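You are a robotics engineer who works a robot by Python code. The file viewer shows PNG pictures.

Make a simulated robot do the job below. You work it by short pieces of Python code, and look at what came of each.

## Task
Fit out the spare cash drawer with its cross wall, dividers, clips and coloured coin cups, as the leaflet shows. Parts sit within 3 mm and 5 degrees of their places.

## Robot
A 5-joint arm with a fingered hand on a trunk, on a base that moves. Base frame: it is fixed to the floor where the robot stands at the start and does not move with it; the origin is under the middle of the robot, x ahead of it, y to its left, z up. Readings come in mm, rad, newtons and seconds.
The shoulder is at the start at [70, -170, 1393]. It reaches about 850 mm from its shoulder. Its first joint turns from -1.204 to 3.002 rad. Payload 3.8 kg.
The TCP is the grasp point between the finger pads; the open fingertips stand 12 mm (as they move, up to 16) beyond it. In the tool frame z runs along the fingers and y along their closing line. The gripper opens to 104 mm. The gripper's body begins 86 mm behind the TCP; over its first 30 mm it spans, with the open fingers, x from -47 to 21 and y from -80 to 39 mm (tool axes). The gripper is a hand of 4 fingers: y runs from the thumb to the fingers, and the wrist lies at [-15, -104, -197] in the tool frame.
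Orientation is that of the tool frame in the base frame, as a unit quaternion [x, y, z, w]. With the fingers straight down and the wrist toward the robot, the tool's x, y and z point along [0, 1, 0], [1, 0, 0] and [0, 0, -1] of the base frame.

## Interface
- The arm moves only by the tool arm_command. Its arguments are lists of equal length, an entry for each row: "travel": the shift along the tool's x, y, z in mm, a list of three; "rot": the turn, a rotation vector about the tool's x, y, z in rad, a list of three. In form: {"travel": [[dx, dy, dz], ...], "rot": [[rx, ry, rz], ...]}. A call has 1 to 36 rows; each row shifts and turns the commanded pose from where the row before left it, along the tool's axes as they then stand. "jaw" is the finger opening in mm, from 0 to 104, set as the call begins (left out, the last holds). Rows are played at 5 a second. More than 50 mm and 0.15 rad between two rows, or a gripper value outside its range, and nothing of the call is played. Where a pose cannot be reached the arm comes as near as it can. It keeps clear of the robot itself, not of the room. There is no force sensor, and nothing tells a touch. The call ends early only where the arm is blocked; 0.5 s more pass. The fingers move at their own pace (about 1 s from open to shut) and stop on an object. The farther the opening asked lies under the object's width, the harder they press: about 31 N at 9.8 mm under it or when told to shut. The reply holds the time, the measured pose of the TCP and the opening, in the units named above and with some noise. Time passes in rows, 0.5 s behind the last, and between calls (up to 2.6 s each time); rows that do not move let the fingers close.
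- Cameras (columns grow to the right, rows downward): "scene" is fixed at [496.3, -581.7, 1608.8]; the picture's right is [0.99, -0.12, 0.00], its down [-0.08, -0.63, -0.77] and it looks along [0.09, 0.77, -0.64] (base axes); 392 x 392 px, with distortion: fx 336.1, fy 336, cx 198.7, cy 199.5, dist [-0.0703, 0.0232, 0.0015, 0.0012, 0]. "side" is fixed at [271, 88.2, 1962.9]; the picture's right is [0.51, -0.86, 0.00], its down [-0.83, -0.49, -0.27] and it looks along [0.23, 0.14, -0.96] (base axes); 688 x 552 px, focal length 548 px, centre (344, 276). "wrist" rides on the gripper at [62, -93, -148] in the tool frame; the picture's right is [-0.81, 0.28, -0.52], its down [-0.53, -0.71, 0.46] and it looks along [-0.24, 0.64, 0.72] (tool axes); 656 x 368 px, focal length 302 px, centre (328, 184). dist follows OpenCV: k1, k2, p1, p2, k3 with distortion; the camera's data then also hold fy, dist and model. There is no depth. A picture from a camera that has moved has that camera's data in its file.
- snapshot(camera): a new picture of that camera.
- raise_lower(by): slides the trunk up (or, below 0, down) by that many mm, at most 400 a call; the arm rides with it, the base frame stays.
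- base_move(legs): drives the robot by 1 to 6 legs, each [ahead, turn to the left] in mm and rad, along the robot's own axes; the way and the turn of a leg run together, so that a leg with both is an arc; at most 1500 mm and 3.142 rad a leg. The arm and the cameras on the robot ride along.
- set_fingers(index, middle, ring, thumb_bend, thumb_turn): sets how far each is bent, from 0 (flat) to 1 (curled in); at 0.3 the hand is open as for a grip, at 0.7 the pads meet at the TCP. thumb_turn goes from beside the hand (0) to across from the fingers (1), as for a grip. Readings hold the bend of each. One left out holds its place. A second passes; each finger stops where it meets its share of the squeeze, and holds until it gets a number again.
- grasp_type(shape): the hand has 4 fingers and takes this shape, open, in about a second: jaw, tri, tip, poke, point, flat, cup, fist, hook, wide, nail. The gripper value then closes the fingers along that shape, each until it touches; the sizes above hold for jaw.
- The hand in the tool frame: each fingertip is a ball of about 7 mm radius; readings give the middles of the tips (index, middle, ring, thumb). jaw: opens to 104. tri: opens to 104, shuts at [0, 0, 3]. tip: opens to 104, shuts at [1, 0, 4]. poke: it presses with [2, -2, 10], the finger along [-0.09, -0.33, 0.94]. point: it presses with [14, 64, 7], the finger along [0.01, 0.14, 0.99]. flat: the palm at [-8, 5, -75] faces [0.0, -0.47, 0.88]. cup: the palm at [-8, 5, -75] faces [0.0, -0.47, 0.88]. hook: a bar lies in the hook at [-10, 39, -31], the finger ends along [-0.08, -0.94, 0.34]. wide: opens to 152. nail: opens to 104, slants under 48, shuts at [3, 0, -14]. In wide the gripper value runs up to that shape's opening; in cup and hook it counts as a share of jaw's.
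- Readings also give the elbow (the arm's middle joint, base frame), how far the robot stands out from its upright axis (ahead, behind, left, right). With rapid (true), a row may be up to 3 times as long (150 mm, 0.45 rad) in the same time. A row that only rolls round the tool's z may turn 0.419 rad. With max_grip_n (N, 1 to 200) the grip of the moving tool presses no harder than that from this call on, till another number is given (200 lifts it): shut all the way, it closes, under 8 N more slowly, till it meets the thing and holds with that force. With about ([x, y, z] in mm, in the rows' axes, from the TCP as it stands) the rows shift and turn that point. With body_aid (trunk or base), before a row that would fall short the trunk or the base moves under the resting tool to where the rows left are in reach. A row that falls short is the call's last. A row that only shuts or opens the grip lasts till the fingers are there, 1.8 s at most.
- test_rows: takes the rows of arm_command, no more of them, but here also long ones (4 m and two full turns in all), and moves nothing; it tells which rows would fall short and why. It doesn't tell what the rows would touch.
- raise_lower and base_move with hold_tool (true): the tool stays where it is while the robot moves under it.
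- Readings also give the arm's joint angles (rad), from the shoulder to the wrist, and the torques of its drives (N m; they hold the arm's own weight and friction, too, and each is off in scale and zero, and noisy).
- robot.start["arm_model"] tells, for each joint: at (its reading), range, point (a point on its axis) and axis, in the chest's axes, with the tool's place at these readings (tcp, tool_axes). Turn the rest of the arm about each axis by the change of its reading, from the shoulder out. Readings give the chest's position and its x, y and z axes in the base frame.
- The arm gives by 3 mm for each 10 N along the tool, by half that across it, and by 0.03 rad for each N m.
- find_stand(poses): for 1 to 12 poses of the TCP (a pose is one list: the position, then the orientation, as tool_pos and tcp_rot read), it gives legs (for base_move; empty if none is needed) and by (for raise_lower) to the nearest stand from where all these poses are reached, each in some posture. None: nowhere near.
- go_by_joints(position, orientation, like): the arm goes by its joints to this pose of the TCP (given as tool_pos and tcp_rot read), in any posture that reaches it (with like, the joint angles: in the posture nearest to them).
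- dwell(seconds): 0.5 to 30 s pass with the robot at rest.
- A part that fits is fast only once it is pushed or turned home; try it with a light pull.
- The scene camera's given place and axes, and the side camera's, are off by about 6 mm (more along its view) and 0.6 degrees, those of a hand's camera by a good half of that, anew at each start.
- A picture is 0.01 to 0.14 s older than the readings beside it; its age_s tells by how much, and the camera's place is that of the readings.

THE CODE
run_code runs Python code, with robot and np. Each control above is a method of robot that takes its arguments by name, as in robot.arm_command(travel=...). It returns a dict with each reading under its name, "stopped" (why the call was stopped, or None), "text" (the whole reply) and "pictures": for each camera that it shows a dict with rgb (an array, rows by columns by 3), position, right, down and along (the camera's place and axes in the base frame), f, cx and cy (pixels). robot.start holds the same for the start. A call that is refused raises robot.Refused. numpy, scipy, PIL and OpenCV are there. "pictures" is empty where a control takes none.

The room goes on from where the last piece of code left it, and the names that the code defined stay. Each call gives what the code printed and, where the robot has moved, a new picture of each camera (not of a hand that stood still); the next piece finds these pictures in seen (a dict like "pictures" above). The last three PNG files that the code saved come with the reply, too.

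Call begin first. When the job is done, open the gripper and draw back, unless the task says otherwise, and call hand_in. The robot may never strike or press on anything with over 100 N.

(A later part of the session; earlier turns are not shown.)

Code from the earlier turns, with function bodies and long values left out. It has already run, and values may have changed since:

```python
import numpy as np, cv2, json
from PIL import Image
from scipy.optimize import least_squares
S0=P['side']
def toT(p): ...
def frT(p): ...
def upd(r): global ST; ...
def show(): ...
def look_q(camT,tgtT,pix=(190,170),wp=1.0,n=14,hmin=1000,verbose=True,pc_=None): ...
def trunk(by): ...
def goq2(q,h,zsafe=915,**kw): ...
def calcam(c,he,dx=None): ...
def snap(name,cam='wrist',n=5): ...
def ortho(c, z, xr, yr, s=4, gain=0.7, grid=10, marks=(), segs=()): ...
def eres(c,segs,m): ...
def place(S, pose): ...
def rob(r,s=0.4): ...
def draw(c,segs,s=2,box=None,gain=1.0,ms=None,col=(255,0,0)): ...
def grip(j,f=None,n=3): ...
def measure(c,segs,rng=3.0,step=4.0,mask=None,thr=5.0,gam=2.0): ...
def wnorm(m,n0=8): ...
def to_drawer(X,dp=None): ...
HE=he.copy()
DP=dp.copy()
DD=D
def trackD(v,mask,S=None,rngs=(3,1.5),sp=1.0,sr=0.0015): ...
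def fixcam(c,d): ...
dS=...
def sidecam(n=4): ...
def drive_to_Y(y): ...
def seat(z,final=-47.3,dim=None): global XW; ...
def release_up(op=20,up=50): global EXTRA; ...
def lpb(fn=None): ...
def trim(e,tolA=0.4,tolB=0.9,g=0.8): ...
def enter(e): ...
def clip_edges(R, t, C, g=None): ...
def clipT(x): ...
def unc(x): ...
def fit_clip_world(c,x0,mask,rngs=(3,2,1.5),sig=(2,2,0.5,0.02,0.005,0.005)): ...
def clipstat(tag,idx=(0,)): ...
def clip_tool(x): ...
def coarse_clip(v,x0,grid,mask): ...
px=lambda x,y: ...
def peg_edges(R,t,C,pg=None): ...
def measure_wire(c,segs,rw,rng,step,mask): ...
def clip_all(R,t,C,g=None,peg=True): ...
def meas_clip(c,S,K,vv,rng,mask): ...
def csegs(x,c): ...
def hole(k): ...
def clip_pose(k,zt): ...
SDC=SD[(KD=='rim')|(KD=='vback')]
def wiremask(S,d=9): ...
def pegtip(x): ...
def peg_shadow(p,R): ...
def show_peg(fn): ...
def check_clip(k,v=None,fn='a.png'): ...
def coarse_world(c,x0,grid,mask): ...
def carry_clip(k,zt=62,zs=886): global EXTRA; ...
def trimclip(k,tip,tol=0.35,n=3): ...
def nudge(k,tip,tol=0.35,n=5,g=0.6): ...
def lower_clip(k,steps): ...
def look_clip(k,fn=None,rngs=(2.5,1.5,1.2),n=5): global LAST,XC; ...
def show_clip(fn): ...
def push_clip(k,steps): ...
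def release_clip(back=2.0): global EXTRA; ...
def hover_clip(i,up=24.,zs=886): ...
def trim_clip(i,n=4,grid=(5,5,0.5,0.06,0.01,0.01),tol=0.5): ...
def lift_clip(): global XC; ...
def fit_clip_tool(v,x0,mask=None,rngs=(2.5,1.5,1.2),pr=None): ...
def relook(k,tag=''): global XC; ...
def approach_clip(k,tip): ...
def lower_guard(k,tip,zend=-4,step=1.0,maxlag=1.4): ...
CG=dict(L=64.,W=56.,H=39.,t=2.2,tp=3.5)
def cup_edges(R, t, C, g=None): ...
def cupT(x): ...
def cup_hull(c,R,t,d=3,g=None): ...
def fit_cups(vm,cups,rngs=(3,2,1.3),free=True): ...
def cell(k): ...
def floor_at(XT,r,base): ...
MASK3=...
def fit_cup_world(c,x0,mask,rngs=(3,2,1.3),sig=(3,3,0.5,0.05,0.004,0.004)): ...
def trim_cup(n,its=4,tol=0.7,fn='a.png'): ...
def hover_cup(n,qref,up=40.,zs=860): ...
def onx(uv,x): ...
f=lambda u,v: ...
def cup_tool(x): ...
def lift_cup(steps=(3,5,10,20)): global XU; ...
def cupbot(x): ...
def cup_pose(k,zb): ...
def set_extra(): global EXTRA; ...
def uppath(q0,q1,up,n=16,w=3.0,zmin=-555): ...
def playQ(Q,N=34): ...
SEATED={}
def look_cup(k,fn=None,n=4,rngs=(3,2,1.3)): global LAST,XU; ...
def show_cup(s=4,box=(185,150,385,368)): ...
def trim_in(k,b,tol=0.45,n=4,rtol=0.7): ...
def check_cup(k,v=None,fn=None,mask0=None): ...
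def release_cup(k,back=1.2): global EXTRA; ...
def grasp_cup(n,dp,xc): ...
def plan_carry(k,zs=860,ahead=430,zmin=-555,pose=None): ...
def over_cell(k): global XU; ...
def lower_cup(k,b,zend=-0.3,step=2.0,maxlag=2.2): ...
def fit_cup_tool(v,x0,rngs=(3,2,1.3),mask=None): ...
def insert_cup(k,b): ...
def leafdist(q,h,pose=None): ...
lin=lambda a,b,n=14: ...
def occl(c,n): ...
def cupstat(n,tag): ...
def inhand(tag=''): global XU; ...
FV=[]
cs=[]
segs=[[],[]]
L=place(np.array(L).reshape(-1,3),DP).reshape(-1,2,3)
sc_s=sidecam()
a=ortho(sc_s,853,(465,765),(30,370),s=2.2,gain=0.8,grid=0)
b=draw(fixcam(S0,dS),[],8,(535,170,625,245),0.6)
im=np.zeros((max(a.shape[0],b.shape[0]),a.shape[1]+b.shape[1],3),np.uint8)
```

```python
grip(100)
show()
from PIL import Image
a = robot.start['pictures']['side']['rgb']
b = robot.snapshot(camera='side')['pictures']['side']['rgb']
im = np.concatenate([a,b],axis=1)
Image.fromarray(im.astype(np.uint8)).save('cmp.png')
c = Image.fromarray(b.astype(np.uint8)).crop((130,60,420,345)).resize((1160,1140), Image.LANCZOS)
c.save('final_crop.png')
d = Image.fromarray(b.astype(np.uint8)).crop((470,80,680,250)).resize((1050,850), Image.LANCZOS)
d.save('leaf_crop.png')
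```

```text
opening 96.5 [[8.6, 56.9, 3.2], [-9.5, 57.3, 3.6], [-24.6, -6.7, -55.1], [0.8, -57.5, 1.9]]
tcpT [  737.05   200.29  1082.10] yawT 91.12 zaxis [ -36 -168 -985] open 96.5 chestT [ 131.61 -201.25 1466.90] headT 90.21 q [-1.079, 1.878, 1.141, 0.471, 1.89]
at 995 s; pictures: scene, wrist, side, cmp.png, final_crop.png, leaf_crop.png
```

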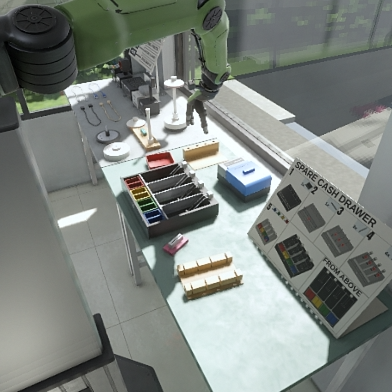

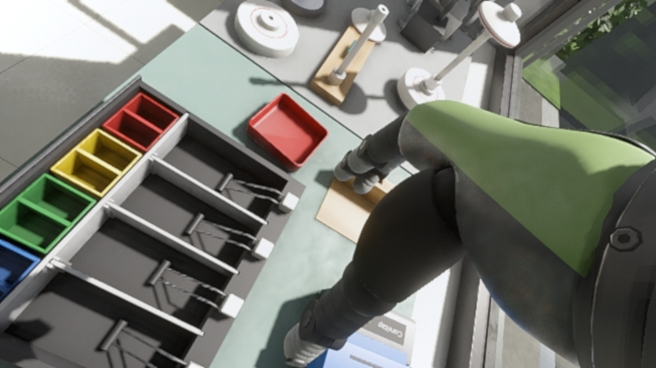

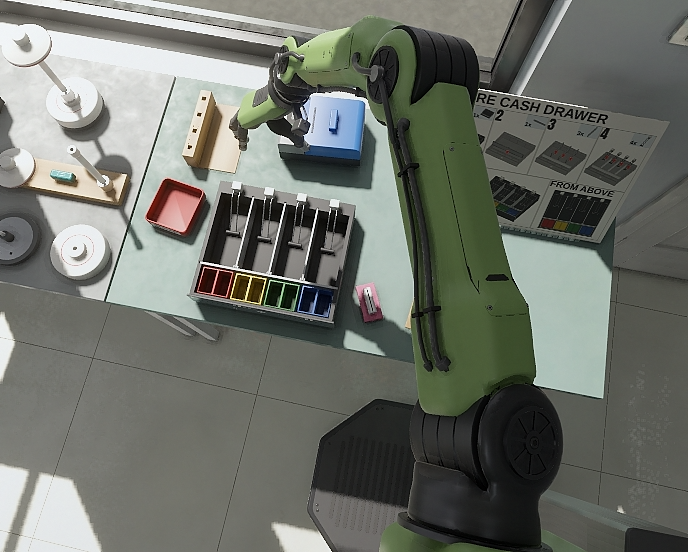

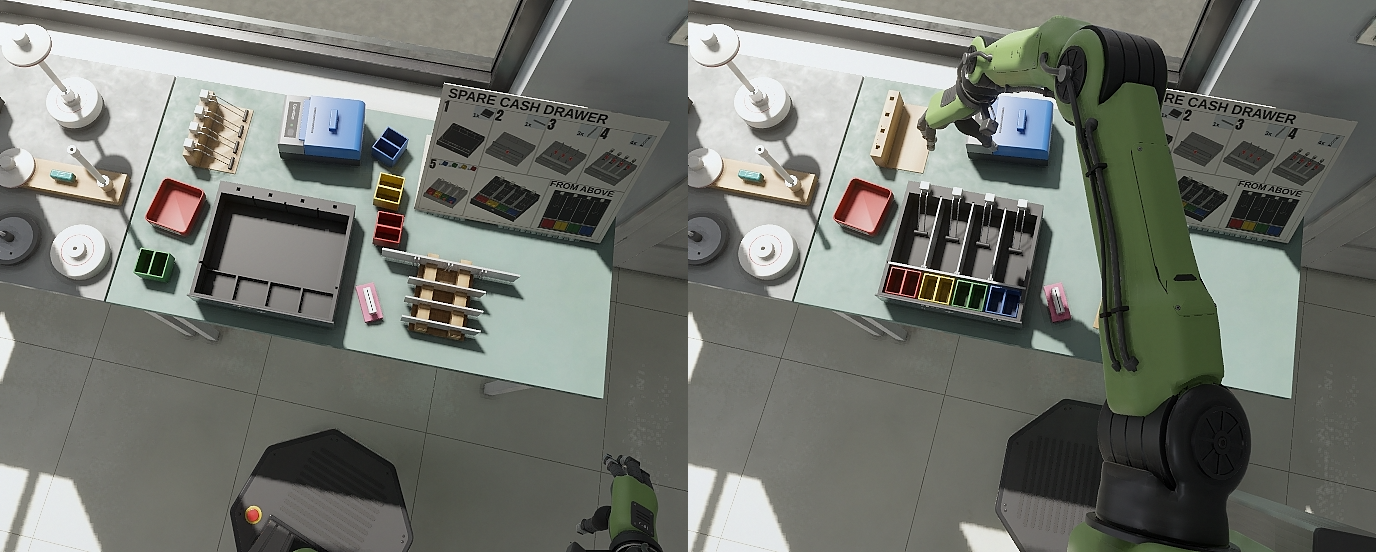

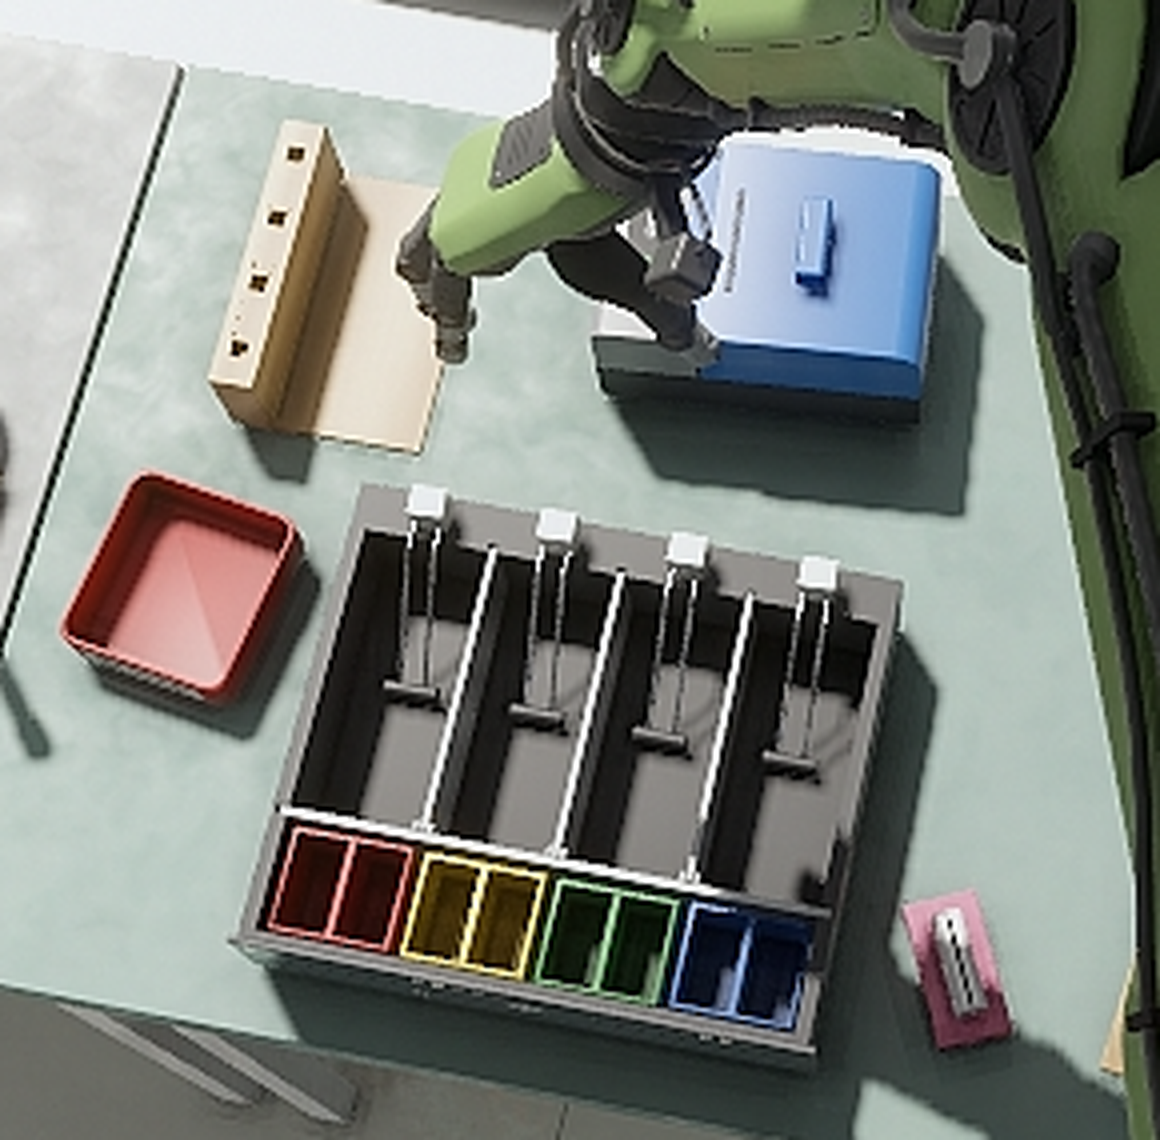

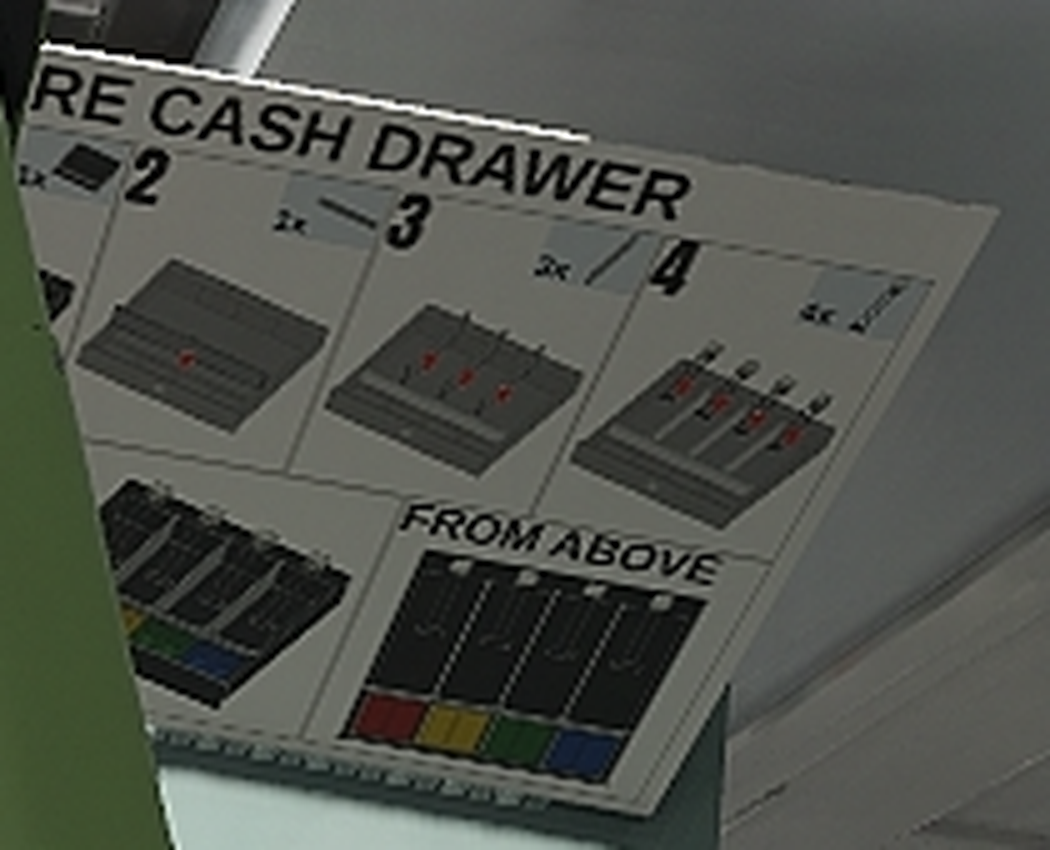

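Request:
hand_in()

```text
Handed in.
```

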